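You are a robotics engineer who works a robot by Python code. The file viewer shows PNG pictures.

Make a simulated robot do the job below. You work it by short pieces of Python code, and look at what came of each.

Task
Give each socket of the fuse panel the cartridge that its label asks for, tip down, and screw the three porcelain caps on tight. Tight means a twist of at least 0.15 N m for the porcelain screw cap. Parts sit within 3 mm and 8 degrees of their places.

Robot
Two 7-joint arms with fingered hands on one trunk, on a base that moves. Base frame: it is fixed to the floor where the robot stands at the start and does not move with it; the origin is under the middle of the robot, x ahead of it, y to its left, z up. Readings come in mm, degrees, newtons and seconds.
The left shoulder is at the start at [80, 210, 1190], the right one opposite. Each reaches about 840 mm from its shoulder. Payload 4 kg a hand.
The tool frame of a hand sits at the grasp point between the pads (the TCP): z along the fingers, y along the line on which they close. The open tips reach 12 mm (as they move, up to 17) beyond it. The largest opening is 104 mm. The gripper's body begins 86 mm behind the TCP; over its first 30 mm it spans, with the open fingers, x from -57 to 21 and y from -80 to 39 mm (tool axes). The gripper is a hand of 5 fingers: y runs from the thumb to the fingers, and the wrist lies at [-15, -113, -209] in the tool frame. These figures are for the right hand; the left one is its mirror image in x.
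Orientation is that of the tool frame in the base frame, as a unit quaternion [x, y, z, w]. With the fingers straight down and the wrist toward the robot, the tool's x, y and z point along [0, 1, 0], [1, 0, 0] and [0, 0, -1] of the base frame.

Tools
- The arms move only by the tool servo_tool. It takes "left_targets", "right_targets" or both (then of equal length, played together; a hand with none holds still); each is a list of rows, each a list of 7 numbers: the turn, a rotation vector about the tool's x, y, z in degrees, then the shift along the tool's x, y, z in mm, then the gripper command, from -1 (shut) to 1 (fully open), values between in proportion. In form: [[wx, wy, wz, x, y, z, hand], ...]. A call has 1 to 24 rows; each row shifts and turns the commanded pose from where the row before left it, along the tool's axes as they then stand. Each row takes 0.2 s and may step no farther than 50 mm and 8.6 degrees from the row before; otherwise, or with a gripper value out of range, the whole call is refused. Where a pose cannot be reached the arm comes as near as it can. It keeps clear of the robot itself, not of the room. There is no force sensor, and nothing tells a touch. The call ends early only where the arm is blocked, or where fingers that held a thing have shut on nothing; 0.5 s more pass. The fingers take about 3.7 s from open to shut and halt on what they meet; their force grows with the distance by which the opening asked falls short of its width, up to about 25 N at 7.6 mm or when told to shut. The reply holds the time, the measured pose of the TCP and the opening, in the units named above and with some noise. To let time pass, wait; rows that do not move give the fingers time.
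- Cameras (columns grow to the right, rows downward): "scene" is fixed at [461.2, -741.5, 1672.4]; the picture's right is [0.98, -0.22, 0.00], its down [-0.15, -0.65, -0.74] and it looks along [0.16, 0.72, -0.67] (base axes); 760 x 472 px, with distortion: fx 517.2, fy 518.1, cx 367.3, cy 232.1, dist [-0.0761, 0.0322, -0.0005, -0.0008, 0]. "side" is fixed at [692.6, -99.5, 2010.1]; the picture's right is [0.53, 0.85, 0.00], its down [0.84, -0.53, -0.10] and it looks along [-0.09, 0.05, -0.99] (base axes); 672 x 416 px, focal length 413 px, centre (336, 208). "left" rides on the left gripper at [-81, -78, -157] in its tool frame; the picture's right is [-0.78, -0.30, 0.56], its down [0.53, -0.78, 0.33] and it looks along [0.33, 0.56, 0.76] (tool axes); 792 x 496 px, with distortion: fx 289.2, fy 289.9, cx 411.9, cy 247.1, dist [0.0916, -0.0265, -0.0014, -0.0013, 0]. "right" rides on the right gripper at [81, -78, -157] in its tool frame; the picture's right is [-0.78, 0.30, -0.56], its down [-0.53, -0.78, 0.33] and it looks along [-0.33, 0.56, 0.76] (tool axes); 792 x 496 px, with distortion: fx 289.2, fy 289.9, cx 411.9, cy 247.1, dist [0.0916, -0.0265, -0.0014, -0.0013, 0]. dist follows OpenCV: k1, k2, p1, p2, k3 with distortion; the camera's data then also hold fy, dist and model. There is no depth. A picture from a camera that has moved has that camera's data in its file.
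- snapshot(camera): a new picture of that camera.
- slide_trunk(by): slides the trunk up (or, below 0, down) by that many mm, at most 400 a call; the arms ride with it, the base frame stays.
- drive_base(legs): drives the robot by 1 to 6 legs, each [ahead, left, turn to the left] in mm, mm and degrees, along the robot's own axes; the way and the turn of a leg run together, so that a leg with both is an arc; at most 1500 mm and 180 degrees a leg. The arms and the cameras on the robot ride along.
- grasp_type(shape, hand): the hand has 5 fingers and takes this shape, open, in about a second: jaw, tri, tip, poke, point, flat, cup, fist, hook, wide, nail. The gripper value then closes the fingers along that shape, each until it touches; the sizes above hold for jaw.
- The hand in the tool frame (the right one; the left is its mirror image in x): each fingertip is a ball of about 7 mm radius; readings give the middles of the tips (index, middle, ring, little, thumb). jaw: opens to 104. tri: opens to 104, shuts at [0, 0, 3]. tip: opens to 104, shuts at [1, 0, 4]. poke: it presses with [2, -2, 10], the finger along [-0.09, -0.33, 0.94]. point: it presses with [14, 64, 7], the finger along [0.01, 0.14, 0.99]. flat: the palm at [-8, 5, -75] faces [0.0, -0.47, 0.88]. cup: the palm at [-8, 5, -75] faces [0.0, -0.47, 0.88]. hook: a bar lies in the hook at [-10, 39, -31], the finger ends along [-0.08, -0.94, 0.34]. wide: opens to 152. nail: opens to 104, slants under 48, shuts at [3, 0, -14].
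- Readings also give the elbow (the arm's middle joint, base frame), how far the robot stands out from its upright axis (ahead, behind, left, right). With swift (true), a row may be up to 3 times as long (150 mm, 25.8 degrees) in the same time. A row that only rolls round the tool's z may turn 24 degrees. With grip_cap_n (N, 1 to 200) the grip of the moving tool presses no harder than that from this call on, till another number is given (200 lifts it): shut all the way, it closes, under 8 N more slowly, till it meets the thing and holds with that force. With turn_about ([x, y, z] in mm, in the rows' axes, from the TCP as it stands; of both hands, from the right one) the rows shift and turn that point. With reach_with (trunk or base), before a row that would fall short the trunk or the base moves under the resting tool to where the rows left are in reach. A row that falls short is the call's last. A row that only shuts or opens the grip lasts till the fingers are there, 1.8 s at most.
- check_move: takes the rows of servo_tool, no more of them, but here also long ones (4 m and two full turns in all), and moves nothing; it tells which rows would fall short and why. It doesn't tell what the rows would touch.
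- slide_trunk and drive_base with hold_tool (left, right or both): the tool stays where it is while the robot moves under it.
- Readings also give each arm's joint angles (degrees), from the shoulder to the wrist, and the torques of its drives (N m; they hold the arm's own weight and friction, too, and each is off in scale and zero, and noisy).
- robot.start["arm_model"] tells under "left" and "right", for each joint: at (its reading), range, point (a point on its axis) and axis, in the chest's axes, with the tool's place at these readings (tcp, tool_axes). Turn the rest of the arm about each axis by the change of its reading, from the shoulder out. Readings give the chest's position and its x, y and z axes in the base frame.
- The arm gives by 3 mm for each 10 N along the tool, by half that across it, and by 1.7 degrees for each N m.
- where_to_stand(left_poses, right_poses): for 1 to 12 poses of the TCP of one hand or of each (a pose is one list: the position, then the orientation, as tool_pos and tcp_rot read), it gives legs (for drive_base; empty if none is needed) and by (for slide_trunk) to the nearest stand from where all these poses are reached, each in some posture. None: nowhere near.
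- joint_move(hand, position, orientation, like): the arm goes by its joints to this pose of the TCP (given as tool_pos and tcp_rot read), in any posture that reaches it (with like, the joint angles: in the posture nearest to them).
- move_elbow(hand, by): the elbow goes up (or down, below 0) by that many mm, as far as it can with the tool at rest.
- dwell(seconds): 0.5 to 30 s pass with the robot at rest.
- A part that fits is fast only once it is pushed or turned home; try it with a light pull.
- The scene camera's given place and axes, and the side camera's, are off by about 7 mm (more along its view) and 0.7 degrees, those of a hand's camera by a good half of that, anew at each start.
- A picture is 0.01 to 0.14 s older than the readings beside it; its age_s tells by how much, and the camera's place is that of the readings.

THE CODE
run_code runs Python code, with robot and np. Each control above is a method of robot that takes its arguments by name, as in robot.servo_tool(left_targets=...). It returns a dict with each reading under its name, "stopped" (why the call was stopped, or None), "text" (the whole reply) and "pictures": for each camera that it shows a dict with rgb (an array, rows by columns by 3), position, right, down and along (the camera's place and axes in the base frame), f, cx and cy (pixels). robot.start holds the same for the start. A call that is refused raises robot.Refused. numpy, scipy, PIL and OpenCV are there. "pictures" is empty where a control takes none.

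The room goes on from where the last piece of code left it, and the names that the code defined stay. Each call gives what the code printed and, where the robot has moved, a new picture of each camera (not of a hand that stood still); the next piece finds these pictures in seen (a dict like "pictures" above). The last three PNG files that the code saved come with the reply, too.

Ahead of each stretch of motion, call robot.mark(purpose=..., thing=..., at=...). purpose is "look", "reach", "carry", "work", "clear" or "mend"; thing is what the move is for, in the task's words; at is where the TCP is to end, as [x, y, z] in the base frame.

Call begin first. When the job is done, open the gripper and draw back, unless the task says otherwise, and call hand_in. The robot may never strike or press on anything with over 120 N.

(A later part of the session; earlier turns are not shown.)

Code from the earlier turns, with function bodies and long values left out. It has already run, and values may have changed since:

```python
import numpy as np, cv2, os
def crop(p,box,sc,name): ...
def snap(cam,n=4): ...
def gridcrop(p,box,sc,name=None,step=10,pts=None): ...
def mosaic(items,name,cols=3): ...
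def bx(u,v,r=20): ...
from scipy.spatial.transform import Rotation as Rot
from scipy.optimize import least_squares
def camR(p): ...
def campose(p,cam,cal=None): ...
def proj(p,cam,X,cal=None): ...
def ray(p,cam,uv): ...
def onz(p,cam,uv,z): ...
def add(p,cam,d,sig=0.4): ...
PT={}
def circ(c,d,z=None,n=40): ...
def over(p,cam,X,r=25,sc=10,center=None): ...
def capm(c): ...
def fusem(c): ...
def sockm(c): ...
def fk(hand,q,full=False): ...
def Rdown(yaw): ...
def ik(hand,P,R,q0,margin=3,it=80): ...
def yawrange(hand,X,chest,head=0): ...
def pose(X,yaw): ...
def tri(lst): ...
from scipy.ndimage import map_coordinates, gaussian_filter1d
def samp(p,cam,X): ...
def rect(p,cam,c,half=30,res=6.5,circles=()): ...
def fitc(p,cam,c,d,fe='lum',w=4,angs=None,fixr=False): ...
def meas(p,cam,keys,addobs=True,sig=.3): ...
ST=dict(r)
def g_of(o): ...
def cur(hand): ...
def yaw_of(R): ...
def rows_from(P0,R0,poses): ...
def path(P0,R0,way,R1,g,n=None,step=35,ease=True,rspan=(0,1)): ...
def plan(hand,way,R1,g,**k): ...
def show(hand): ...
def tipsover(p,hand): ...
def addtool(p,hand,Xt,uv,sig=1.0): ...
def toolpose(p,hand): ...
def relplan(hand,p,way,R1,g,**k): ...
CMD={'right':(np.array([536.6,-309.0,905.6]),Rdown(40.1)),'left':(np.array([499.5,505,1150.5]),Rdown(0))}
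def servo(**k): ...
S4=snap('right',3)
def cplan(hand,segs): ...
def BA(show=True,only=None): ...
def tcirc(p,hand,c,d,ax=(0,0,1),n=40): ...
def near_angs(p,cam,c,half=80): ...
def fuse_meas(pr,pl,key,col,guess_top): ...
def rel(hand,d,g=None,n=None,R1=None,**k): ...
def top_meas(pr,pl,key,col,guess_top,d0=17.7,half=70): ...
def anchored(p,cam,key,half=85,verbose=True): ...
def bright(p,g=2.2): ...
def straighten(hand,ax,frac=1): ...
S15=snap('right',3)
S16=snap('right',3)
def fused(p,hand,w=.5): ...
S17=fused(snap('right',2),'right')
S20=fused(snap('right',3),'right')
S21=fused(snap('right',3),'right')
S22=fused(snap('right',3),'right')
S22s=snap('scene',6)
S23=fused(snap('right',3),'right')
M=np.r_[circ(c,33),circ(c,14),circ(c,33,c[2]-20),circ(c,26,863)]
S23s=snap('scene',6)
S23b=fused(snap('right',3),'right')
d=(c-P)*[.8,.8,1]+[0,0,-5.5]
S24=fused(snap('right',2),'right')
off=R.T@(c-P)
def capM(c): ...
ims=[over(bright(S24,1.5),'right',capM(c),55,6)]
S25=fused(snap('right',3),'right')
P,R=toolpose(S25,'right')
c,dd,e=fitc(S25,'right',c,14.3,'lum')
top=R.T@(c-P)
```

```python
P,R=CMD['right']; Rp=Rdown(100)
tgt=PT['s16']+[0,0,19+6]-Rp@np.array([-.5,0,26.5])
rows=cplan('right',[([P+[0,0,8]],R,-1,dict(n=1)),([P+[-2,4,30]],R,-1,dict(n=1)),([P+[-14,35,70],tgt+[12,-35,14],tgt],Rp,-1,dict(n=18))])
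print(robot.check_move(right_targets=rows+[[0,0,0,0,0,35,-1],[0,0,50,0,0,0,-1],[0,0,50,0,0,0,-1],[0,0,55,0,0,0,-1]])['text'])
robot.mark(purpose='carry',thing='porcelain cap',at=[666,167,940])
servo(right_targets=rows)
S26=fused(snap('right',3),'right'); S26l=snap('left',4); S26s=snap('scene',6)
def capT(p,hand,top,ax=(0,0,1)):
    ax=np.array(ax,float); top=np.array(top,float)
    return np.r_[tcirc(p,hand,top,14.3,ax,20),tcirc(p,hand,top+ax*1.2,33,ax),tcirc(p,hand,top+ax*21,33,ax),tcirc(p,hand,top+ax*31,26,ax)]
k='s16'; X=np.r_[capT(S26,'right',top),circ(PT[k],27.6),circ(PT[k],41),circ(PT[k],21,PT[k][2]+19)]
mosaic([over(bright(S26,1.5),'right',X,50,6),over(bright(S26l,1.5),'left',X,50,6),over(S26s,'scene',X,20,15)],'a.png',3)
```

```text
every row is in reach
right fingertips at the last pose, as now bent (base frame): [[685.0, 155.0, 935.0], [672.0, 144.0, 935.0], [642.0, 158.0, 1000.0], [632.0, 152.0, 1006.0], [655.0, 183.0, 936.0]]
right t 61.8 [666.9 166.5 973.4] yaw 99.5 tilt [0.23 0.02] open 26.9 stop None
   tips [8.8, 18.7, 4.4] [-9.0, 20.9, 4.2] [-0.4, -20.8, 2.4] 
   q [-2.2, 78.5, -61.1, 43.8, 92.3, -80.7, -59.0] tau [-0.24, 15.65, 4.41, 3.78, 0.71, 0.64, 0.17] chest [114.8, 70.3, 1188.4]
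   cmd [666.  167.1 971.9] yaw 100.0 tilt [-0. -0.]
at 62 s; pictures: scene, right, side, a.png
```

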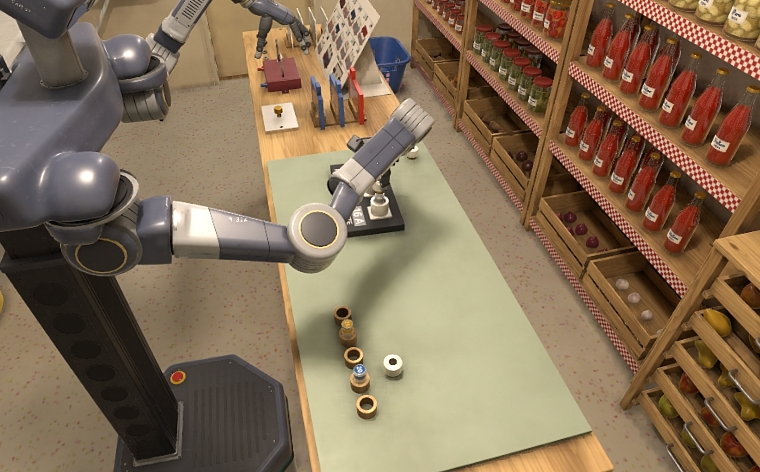

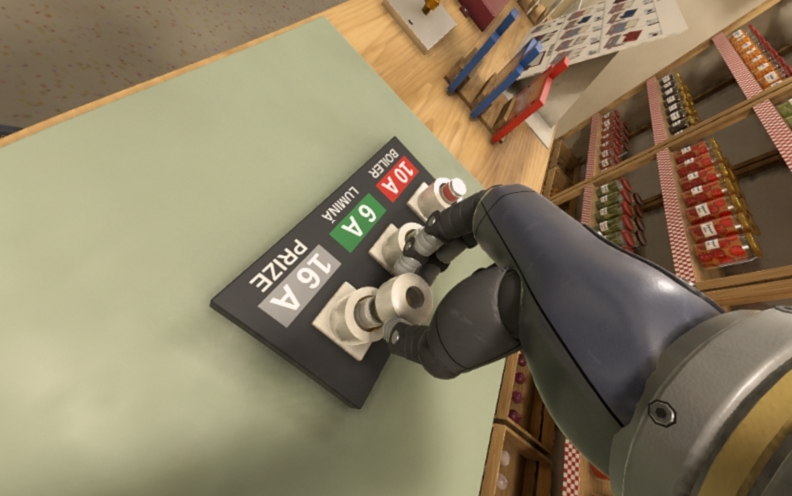

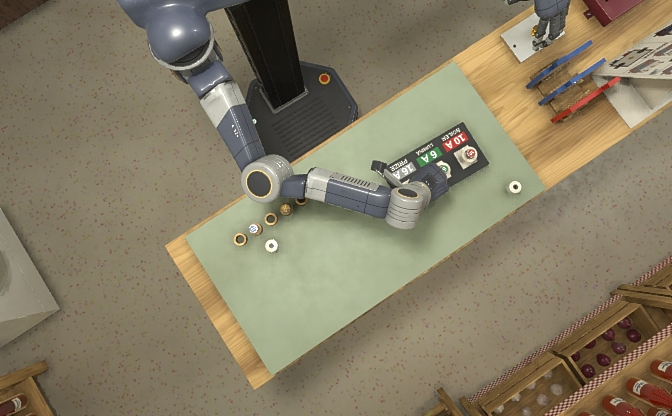

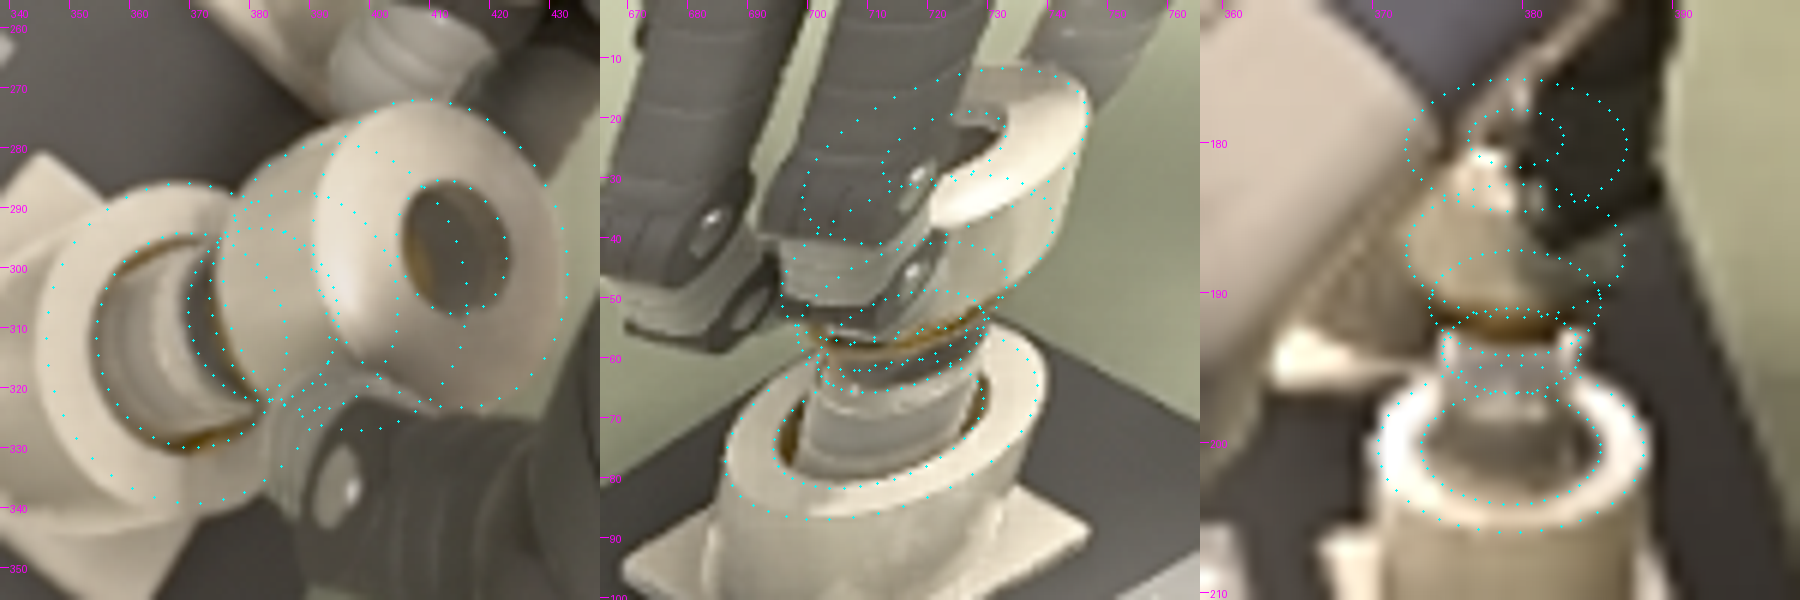

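```python
def circle3(c,ax,d,a):
    u=np.cross(ax,[0,1,0]);u/=np.linalg.norm(u);u=u*np.sign(u[0]);v=np.cross(ax,u);v=v*np.sign(v[1])
    return c+d/2*(np.cos(a)[:,None]*u+np.sin(a)[:,None]*v)
def axis_of(t): a=np.array([np.radians(t[0]),np.radians(t[1]),-1.]); return a/np.linalg.norm(a)
SH=dict(dh=14.3,z1=1.2,d1=33.,z2=21.,d2=33.,z3=31.,d3=26.,z4=4.5)
def cap_curves(p,cam,x,sh,which):
    c=np.array(x[:3]);ax=axis_of(x[3:5]); t=campose(p,cam)[1]; a0=np.arctan2(t[1]-c[1],t[0]-c[0]); out=[]
    A=lambda lo,hi,st=6:a0+np.radians(np.arange(lo,hi+.1,st))
    D={'hole':(0,sh['dh'],(-180,170,10)),'top':(sh['z1'],sh['d1'],(-180,174)),'knurl':(sh['z2'],sh['d2'],(-78,78)),'shell':(sh['z3'],sh['d3'],(-45,45)),'hb':(sh['z4'],sh['dh'],(125,235,10))}
    for w in which:
        nm,rg=(w,None) if isinstance(w,str) else w
        z,d,r0=D[nm]; a=A(*(rg or r0))
        out.append((circle3(c+ax*z,ax,d,a),circle3(c+ax*z,ax,d,a+.01)))
    X=np.concatenate([o[0] for o in out]);X2=np.concatenate([o[1] for o in out])
    uv=proj(p,cam,X);tg=proj(p,cam,X2)-uv;tg/=np.linalg.norm(tg,axis=1)[:,None]
    return uv,np.c_[-tg[:,1],tg[:,0]]
def find_edges(p,uv,n,w):
    s=np.arange(-w-1,w+1.01,.1); Q=uv[:,None]+n[:,None]*s[None,:,None]-.5
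    im=p['rgb'].astype(float)
    V=np.stack([map_coordinates(im[...,k],[Q[...,1],Q[...,0]],order=1,mode='nearest') for k in range(3)],-1)
    g=np.linalg.norm(gaussian_filter1d(V,5,axis=1,order=1,mode='nearest'),axis=2)*10
    g=g[:,10:-10];s=s[10:-10];k=g.argmax(1); ok=(k>0)&(k<len(s)-1)
    return uv+n*s[k][:,None],np.clip(g.max(1)/12,0,1)*ok
def fit_cap(views,x0,ws=(2.5,2,1.5,1.2),zprior=None,tprior=5):
    x=np.array(x0,float)
    for w in ws:
        E=[]
        for p,cam,wh in views:
            uv,n=cap_curves(p,cam,x,SH,wh); E.append((*find_edges(p,uv,n,w),n))
        def res(y):
            r=[wt*((cap_curves(p,cam,y,SH,wh)[0]-e)*n).sum(1) for (p,cam,wh),(e,wt,n) in zip(views,E)]
            return np.r_[np.concatenate(r),(y[2]-x0[2])*(zprior or .01),y[3:5]/tprior*.3]
        so=least_squares(res,x,loss='cauchy',f_scale=.35); x=so.x
    return x,np.median(np.abs(so.fun))
def showcap(p,cam,x,wh,r=40,sc=7):
    uv,_=cap_curves(p,cam,x,SH,wh); c=uv.mean(0); return gridcrop(bright(p,1.4),bx(c[0],c[1],r),sc,pts=uv-.5)
W1=['hole','top','knurl','hb'];W2=W1+['shell']
V=[(S23,'right',W1,PT['cB2']+[-1.5,3.5,0]),(S24,'right',W1,PT['cB2']+[-1.8,4.2,0]),(S4,'right',['hole','top','knurl'],PT['cA']),(S17,'right',W2,PT['cA']),(S16,'right',W2,PT['cA']),(S20,'right',['hole','top','knurl','shell'],PT['cC']),(S21,'right',['hole','top','knurl','shell'],PT['cC']),(S15,'right',['hole','top','knurl','shell'],PT['cC'])]
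xy=np.array([fitc(p,cam,c,14.3,'lum')[0][:2] for p,cam,wh,c in V]); keys=list(SH); z0=PT['cA'][2]
y=np.r_[[SH[k] for k in keys],xy.ravel()]
for w in(2,1.5,1.2,1.2):
    def cur_(y,i): return cap_curves(V[i][0],V[i][1],np.r_[y[8+2*i:10+2*i],z0,0,0],dict(zip(keys,y[:8])),V[i][2])
    E=[]
    for i in range(len(V)):
        uv,n=cur_(y,i); E.append((*find_edges(V[i][0],uv,n,w),n))
    so=least_squares(lambda y:np.concatenate([E[i][1]*((cur_(y,i)[0]-E[i][0])*E[i][2]).sum(1) for i in range(len(V))]),y,loss='cauchy',f_scale=.35); y=so.x
SH.update(dict(zip(keys,y[:8]))); print({k:round(v,2) for k,v in SH.items()})
ims=[]
for i,(p,cam,wh,c) in enumerate(V):
    x,e=fit_cap([(p,cam,wh)],np.r_[y[8+2*i:10+2*i],z0,0,0],zprior=1); print(x.round(1),round(e,2)); ims.append(showcap(p,cam,x,wh,36,5))
mosaic(ims,'a.png',4)
```

```text
{'dh': np.float64(14.35), 'z1': np.float64(1.99), 'd1': np.float64(33.17), 'z2': np.float64(21.63), 'd2': np.float64(33.53), 'z3': np.float64(30.74), 'd3': np.float64(26.32), 'z4': np.float64(4.87)}
[ 818.1 -256.   894.6   -0.1    0. ] 0.11
[ 818.5 -256.3  892.8   -0.2    0.3] 0.1
[ 593.5 -243.9  894.6   -0.     0.1] 0.1
[ 595.4 -244.8  893.9    0.1   -0. ] 0.08
[ 596.1 -244.4  895.5    0.2    0. ] 0.09
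[813.6 404.1 894.1   0.2   0.2] 0.1
[812.8 403.6 892.8   0.2   0.3] 0.1
[814.  402.7 894.6   0.5   0.2] 0.1
at 62 s; pictures: a.png
```

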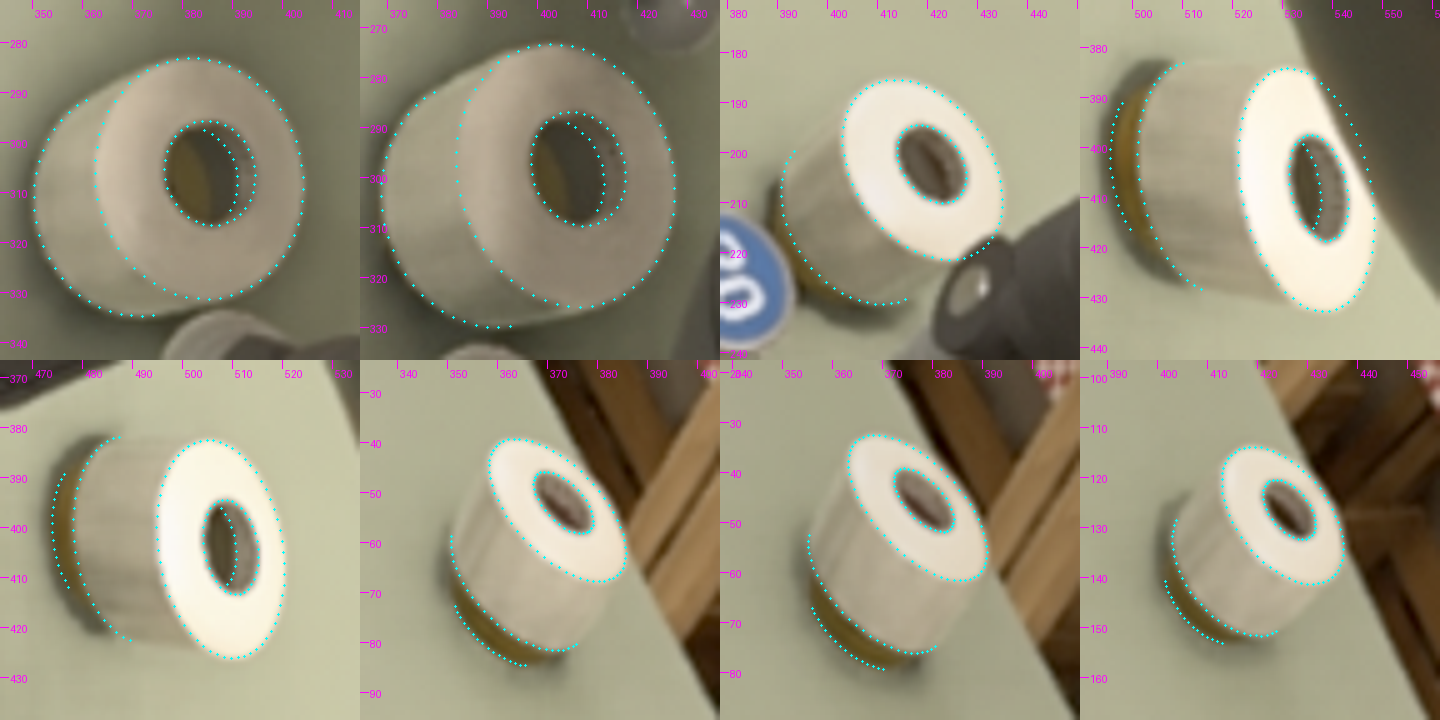

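```python
def cap_report(x,key,p,hand):
    ax=axis_of(x[3:5]); P,R=toolpose(p,hand)
    print('top rel',(x[:3]-PT[key]).round(1),'tilt',x[3:5].round(1),'shell bottom rel',(x[:3]+ax*SH['z3']-PT[key]).round(1),'| in tool',(R.T@(x[:3]-P)).round(1),np.degrees(R.T@ax)[:2].round(1))
a=anchored(S26,'right','s16'); b=anchored(S26l,'left','s16')
P,R=toolpose(a,'right')
x,e=fit_cap([(a,'right',W1)],np.r_[P+R@top,-2,-2]); print(e); cap_report(x,'s16',a,'right')
WL=[('top',(-170,-20)),('knurl',(-80,-30)),('shell',(-65,40))]
x2,e=fit_cap([(a,'right',W1),(b,'left',WL)],x); print(e); cap_report(x2,'s16',a,'right')
mosaic([showcap(a,'right',x2,W2,45,7),showcap(b,'left',x2,WL,45,7),showcap(S26s,'scene',x2,W2,21,15)],'a.png')
# cartridge heads, from their lower band edges
for p,cam in((a,'right'),(b,'left')):
    for z in(19,):
        g=PT['s16']+[0,0,z]; cc,dd,e=fitc(p,cam,g,20,'lum',w=2.5,angs=near_angs(p,cam,g,70),fixr=True); print(cam,(cc-PT['s16']).round(1),e)
k='s16';X=np.r_[circ(PT[k],27.6),circ(PT[k],21,PT[k][2]+18.5),circ(PT[k],21.5,PT[k][2]+2)]
mosaic([over(bright(a,1.3),'right',X,30,11),over(bright(b,1.3),'left',X,30,11)],'b.png',2)
```

```text
right rim shift in/out [-0.53 -1.44] [-0.59 -1.72] 0.09 0.09
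left rim shift in/out [ 0.4  -0.96] [ 0.2  -0.64] 0.1 0.11
0.10968842899217403
top rel [ 0.9  1.6 60.1] tilt [-1.  -1.3] shell bottom rel [ 0.4  0.9 29.4] | in tool [-1.4 -0.1 -6.6] [ 1.4 -1.2]
0.10584977968773146
top rel [ 0.9  1.7 60. ] tilt [-1.2 -1.4] shell bottom rel [ 0.3  0.9 29.3] | in tool [-1.5 -0.1 -6.5] [ 1.6 -1.2]
right [-0.5  0.2 19. ] 0.1898116116013319
left [-1.3 -0.3 19. ] 0.21485120395624943
at 62 s; pictures: a.png, b.png
```

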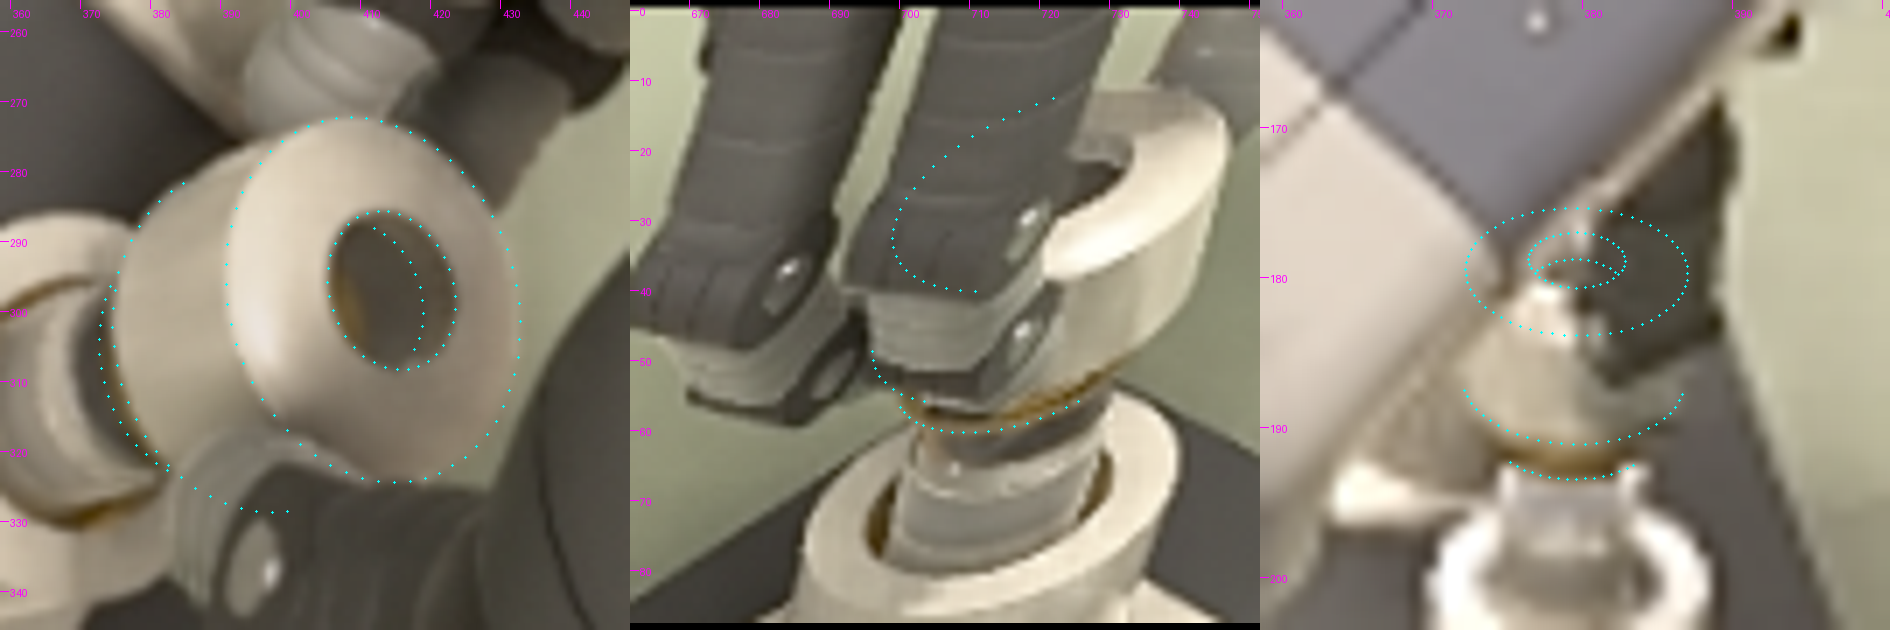

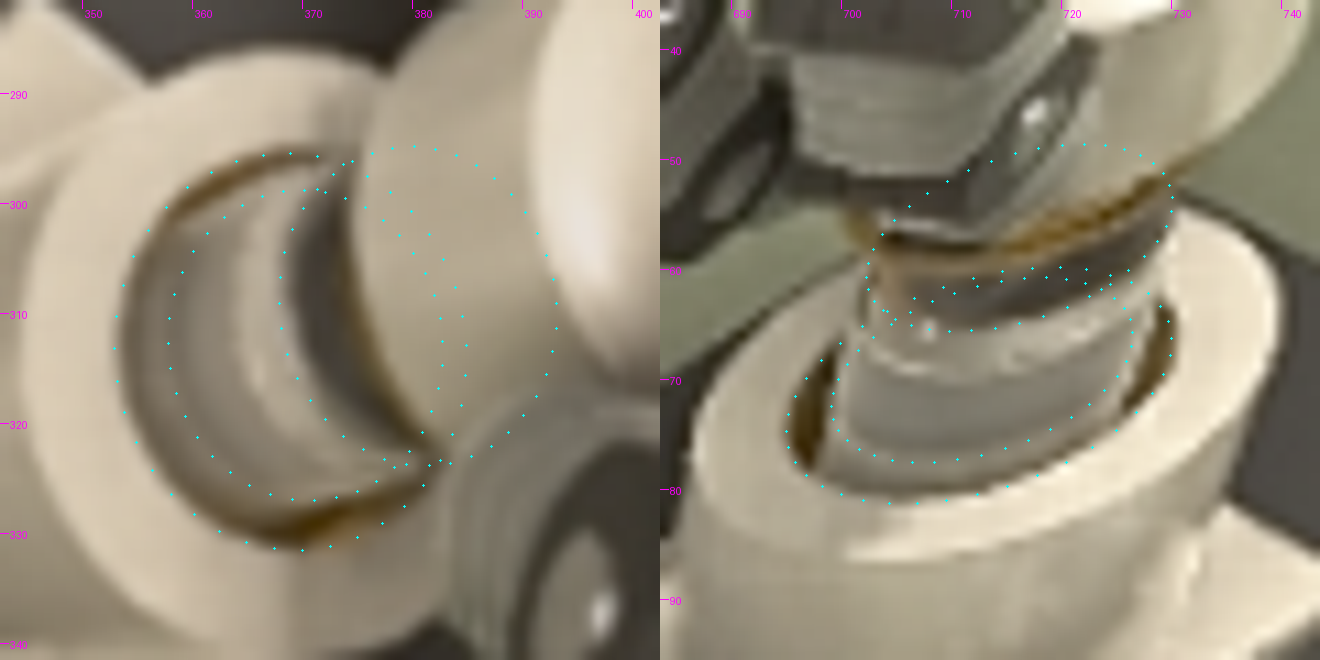

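```python
WL=[('top',(20,170)),('knurl',(30,80)),('shell',(-40,60))]
W1=['hole','top',('knurl',(-78,50)),'hb']
def cap_state(hand,key,xt,other=None,wl=None,half=75,name='a.png'):
    p=fused(snap(hand,3),hand); a=anchored(p,hand,key,half); P,R=toolpose(a,hand)
    ax=R@xt[1]; x0=np.r_[P+R@xt[0],np.degrees(ax[:2])]
    w1=W1 if hand=='right' else ['hole','top',('knurl',(-50,78)),'hb']
    x,e=fit_cap([(a,hand,w1)],x0); print('err',round(e,2)); cap_report(x,key,a,hand)
    M=np.r_[circ(PT[key],27.6),circ(PT[key],41)]
    def im(p,cam,wh):
        uv=np.r_[cap_curves(p,cam,x,SH,wh)[0],proj(p,cam,M)]; c=uv.mean(0); return gridcrop(bright(p,1.4),bx(c[0],c[1],48),7,pts=uv-.5)
    ims=[im(a,hand,w1)]
    if other:
        b=anchored(snap(other,4),other,key,half)
        x,e=fit_cap([(a,hand,w1),(b,other,wl or WL)],x,ws=(1.5,1.2)); print('err',round(e,2)); cap_report(x,key,a,hand); ims=[im(a,hand,w1),im(b,other,wl or WL)]
    mosaic(ims,name,len(ims))
    return x,(R.T@(x[:3]-P),R.T@axis_of(x[3:5]))
P,R=toolpose(a,'right'); xt=(R.T@(x2[:3]-P),R.T@axis_of(x2[3:5]))
servo(right_targets=rel('right',[-.7,-1.2,-7],n=2,R1=straighten('right',axis_of(x2[3:5]))))
x,xt=cap_state('right','s16',xt,'left')
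```

```text
right t 62.5 [667.1 164.4 967.9] yaw 99.5 tilt [1.39 1.27] open 26.9 stop None
   tips [8.8, 18.7, 4.4] [-9.0, 20.9, 4.2] [-0.4, -20.8, 2.4] 
   q [-0.8, 76.7, -61.1, 46.3, 91.6, -78.9, -59.4] tau [-0.32, 15.72, 4.4, 3.56, 0.77, 0.58, 0.07] chest [114.9, 70.2, 1188.4]
   cmd [665.3 165.9 964.9] yaw 100.0 tilt [1.22 1.38]
right rim shift in/out [ 0.4  -1.46] [ 0.3  -1.73] 0.09 0.07
err 0.11
top rel [ 1.2 -0.6 53.1] tilt [0.3 0.3] shell bottom rel [ 1.3 -0.4 22.3] | in tool [-1.7  0.2 -6.1] [ 1.2 -0.8]
left rim shift in/out [-0.79 -0.34] [-1.17 -0.75] 0.1 0.1
err 0.11
top rel [ 1.4 -0.3 52.5] tilt [0.  0.4] shell bottom rel [ 1.4 -0.  21.8] | in tool [-1.9  0.4 -5.6] [ 1.5 -0.6]
at 63 s; pictures: scene, right, side, a.png
```

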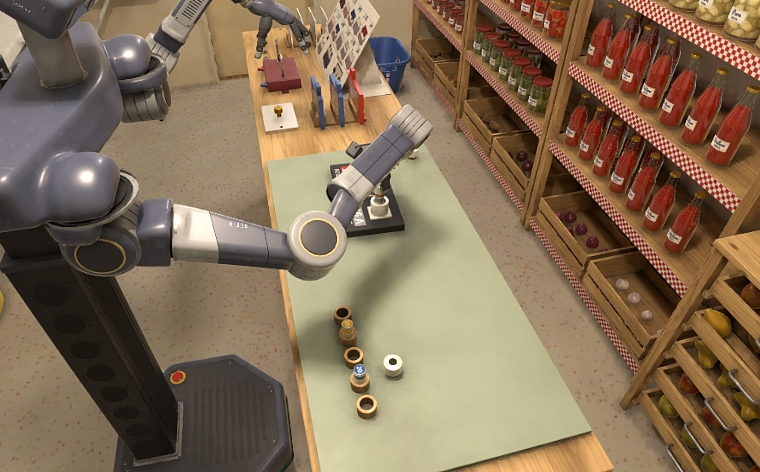

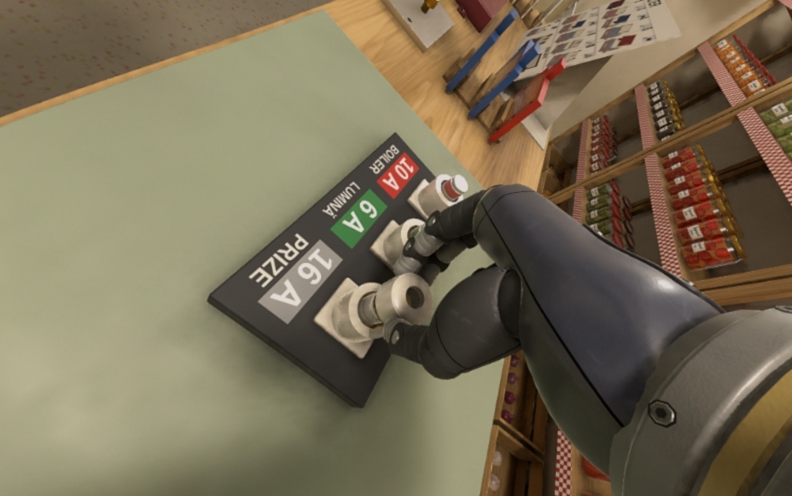

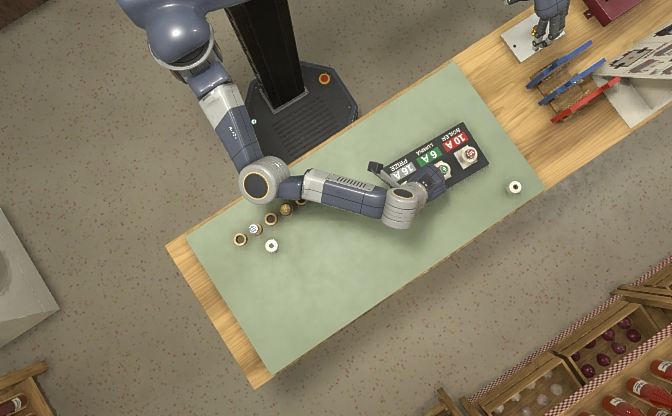

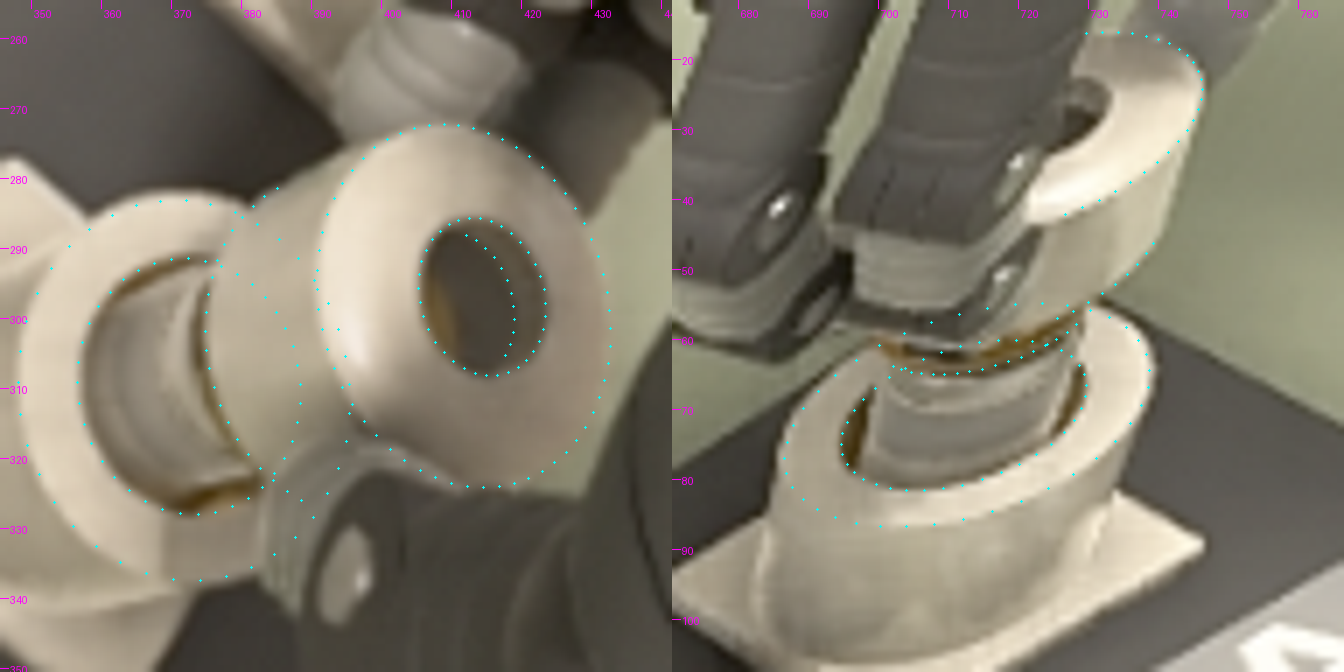

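```python
P,R=CMD['right']
servo(right_targets=cplan('right',[([P+[-1.3,0.3,-1]],R,-1,dict(n=1)),([P+[-1.3,0.3,-18]],R,-1,dict(n=4,ease=False))]))
x,xt=cap_state('right','s16',xt,'left')
```

```text
right t 63.8 [664.4 167.2 957.4] yaw 99.7 tilt [1.69 1.75] open 27.8 stop None
   tips [7.9, 17.5, 3.0] [-9.1, 19.6, 2.6] [-1.0, -22.5, 3.5] 
   q [-0.7, 75.2, -60.9, 46.5, 91.1, -77.8, -60.2] tau [-0.33, 9.34, 0.9, 1.59, -0.65, -0.09, -0.05] chest [112.6, 70.3, 1189.2]
   cmd [664.  166.2 946.9] yaw 100.0 tilt [1.22 1.38]
right rim shift in/out [-0.35 -0.2 ] [-0.52 -0.49] 0.08 0.04
err 0.11
top rel [-0.1  0.  44.6] tilt [-1.7  3.8] shell bottom rel [-1.  2. 14.] | in tool [-2.  -0.8 -7.8] [2.8 2.5]
left rim shift in/out [0.92 1.75] [0.6  1.64] 0.06 0.09
err 0.12
top rel [-0.1  0.1 44.5] tilt [-1.6  3.8] shell bottom rel [-0.9  2.1 13.9] | in tool [-2.1 -0.8 -7.7] [2.7 2.5]
at 64 s; pictures: scene, right, side, a.png
```

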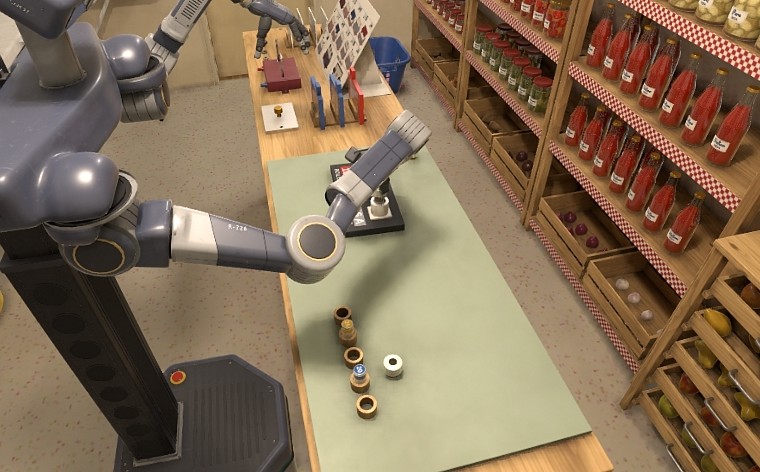

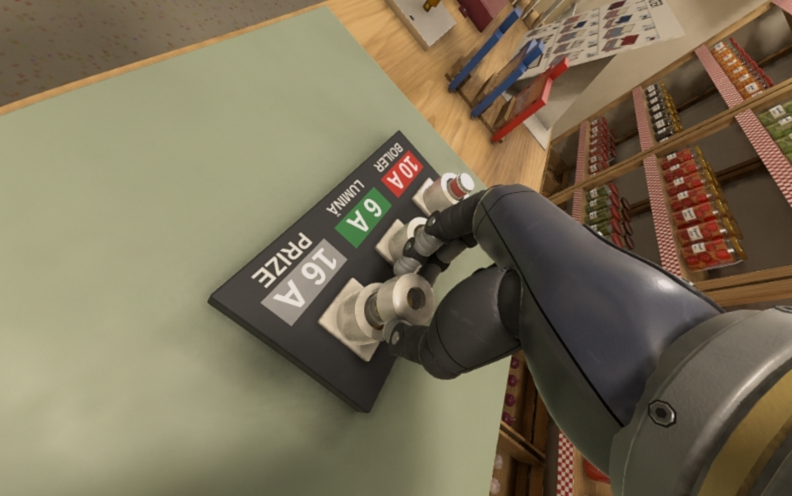

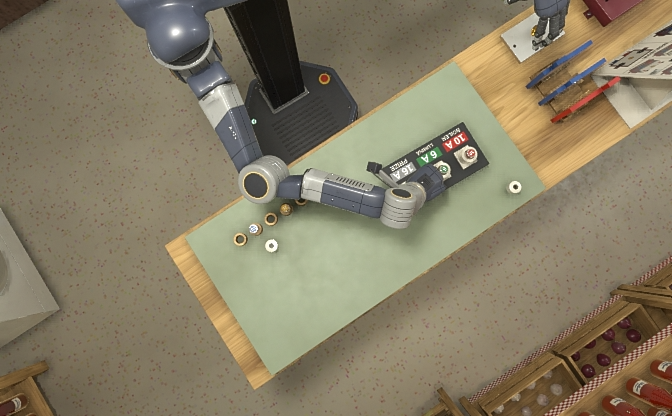

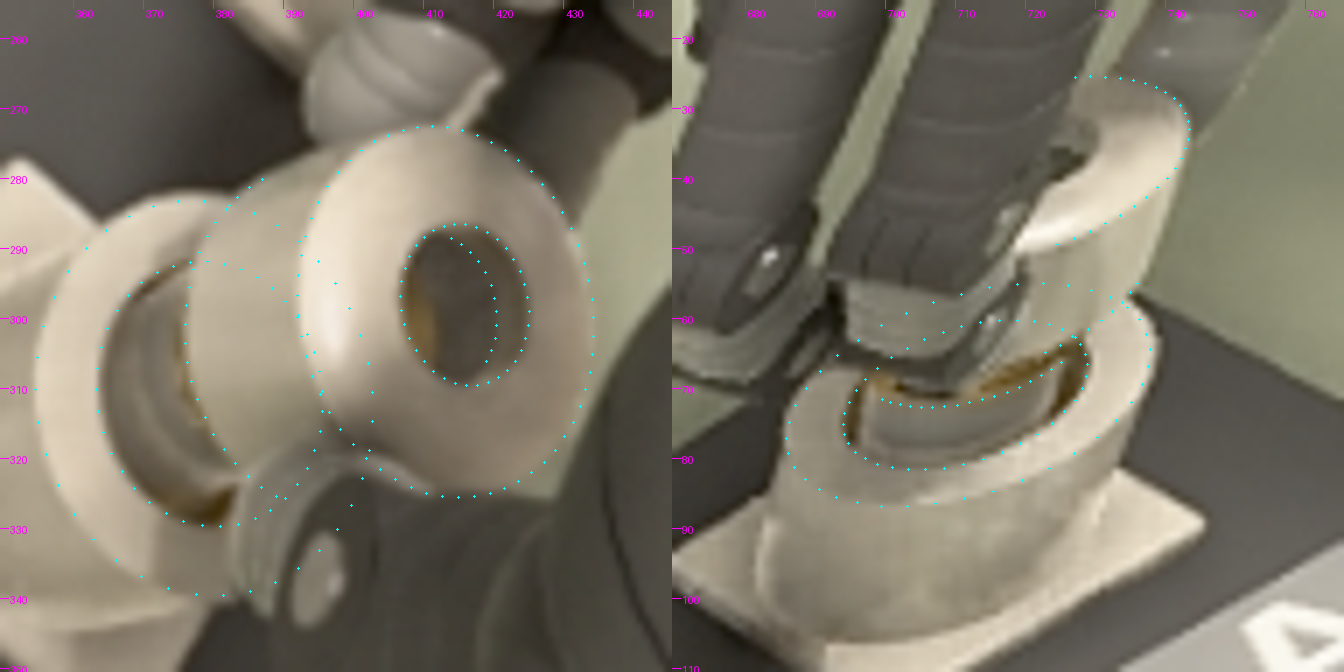

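```python
robot.mark(purpose='mend',thing='porcelain cap',at=[666,167,957])
servo(right_targets=rel('right',[0.4,-0.6,8],n=2))
x,xt=cap_state('right','s16',xt,'left')
S27s=snap('scene',6); S27=anchored(fused(snap('right',3),'right'),'right','s16'); S27l=anchored(snap('left',4),'left','s16')
k='s16';X=np.r_[circ(PT[k],27.6),circ(PT[k],21.8,PT[k][2]+2)]
mosaic([over(bright(S27,1.4),'right',X,30,10),over(bright(S27l,1.4),'left',X,30,10),over(S27s,'scene',X,15,20)],'b.png',3)
```

```text
right t 64.5 [664.7 165.4 959.4] yaw 99.5 tilt [1.48 1.5 ] open 27.2 stop None
   tips [9.2, 18.9, 3.5] [-9.1, 19.6, 2.6] [-0.3, -21.0, 2.7] 
   q [-0.7, 75.6, -60.8, 46.5, 91.0, -78.3, -59.9] tau [-0.29, 14.99, 3.64, 2.74, 0.15, 0.33, 0.07] chest [114.0, 71.1, 1189.6]
   cmd [664.4 165.6 954.9] yaw 100.0 tilt [1.22 1.38]
right rim shift in/out [ 0.74 -0.24] [ 0.52 -0.51] 0.09 0.02
err 0.12
top rel [-0.2 -1.1 45.8] tilt [-0.8  3. ] shell bottom rel [-0.6  0.5 15.1] | in tool [-1.9 -0.8 -7. ] [2.  1.8]
left rim shift in/out [-0.23  0.54] [-0.57  0.44] 0.1 0.07
err 0.13
top rel [ 0.1 -0.7 45.1] tilt [-0.8  3.2] shell bottom rel [-0.4  1.  14.5] | in tool [-2.2 -0.4 -6.3] [2. 2.]
right rim shift in/out [ 0.72 -0.2 ] [ 0.47 -0.46] 0.1 0.07
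left rim shift in/out [-0.23  0.48] [-0.58  0.59] 0.1 0.11
at 64 s; pictures: scene, side, a.png, b.png
```

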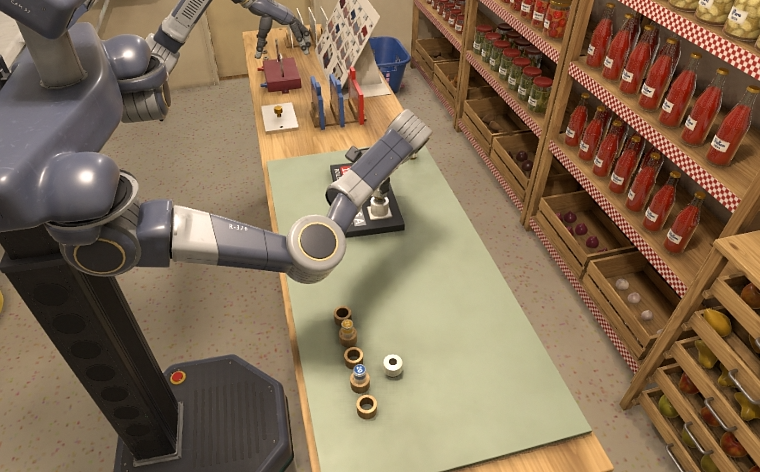

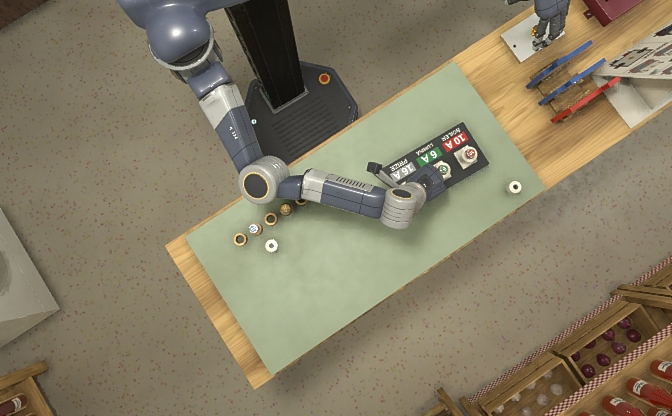

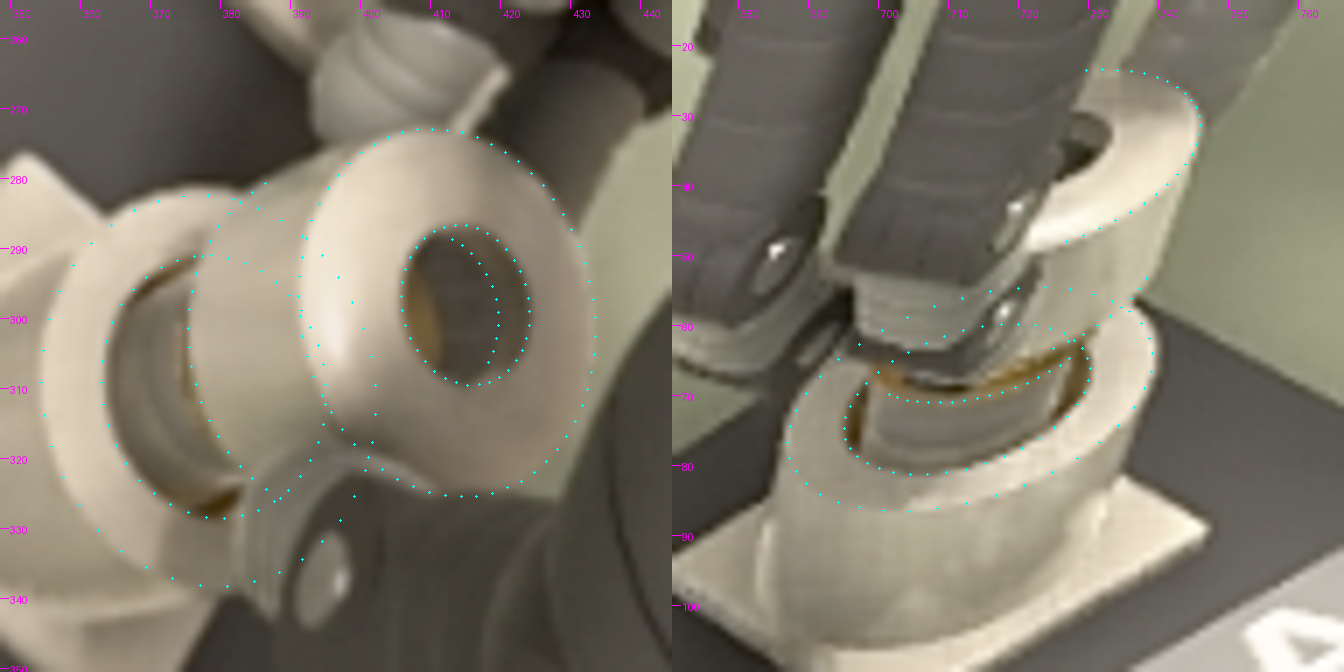

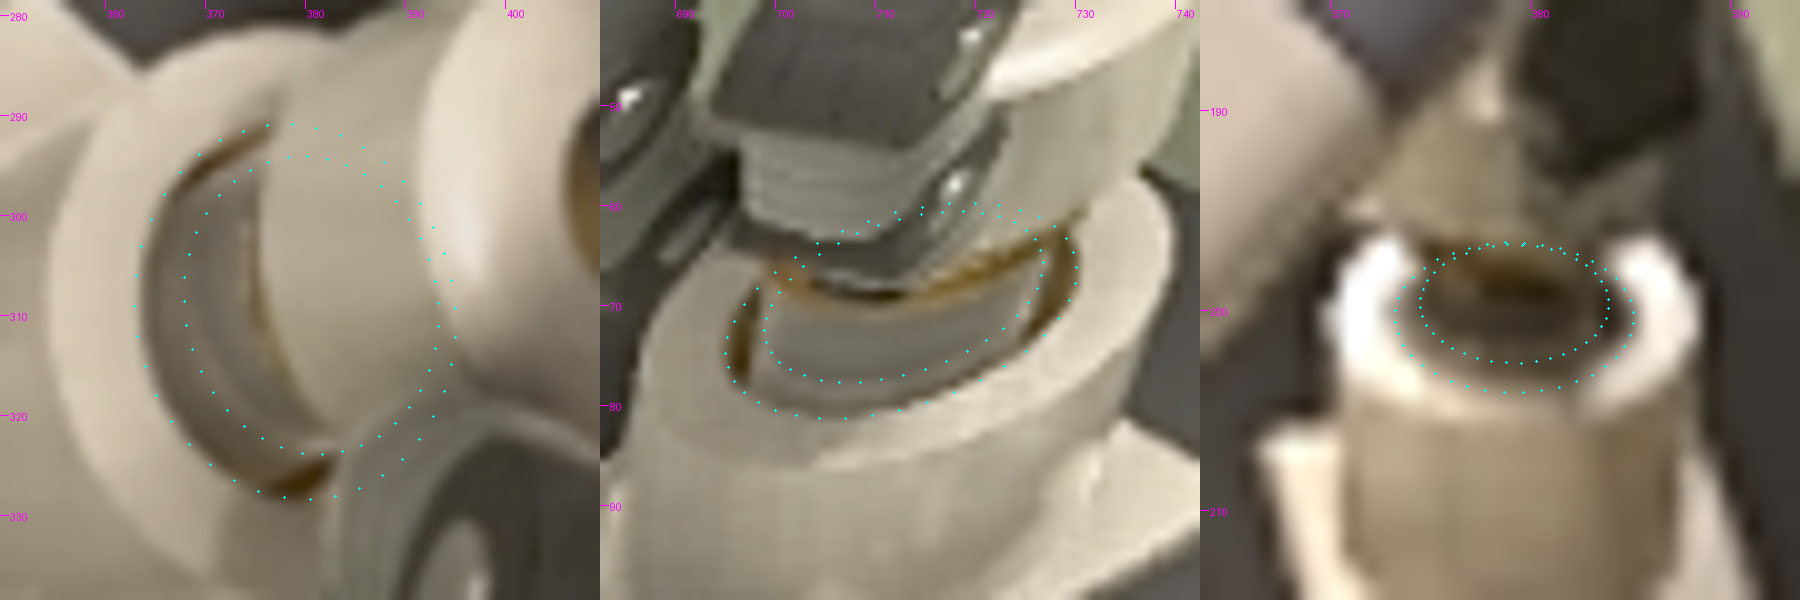

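```python
SIG=np.array([.4,.6,.4,.35,.08,.08,.04])
def wrench(hand,tau0,st=None):
    st=st or ST; q=st[hand+'_joint angles']; p,Rt,pts,axs=fk(hand,q,True)
    J=np.c_[np.cross(axs,p-pts)/1000,axs[:,2]]
    dt=np.array(st[hand+'_joint torques'])-tau0
    return np.linalg.lstsq(J/SIG[:,None],dt/SIG,rcond=None)[0]
def level_about(hand,x,key,bottom_to,dz=0,n=2):
    ax=axis_of(x[3:5]); Q=Rot.from_rotvec(np.cross(ax,[0,0,-1])).as_matrix(); P,R=CMD[hand]
    arm=ax*24.5; bot=(x[:3]+ax*SH['z3']-PT[key])[:2]
    d=arm-Q@arm+np.r_[np.array(bottom_to)-bot,dz]
    return rel(hand,d,n=n,R1=Q@R)
tau0=np.array([-0.3,15.7,4.4,3.6,0.74,0.6,0.11])
servo(right_targets=level_about('right',x,'s16',[0,0.4],dz=.5))
x,xt=cap_state('right','s16',xt,'left'); print('F',wrench('right',tau0).round(2))
```

```text
right t 65.1 [665.3 167.4 958.8] yaw 99.6 tilt [ 2.31 -1.53] open 27.2 stop None
   tips [9.2, 18.9, 3.5] [-9.1, 19.6, 2.6] [-0.3, -21.0, 2.7] 
   q [-2.2, 77.0, -62.0, 45.6, 89.4, -79.1, -58.6] tau [-0.25, 14.37, 3.24, 2.35, 0.1, 0.3, 0.06] chest [113.7, 71.3, 1189.8]
   cmd [664.4 166.4 955.5] yaw 100.0 tilt [ 2.04 -1.83]
right rim shift in/out [-0.09 -0.47] [-0.32 -0.65] 0.09 0.09
err 0.11
top rel [ 0.6  0.7 46.1] tilt [-0.4 -0.4] shell bottom rel [ 0.4  0.5 15.3] | in tool [-1.8 -0.8 -7.2] [2.4 1.6]
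left rim shift in/out [-0.14  0.91] [-0.46  0.71] 0.1 0.08
err 0.18
top rel [ 0.7  0.8 45.8] tilt [-0.6 -0.1] shell bottom rel [ 0.4  0.8 15.1] | in tool [-1.9 -0.7 -7. ] [2.5 1.9]
F [ 0.48 -0.96 -4.21 -0.  ]
at 65 s; pictures: scene, right, side, a.png
```

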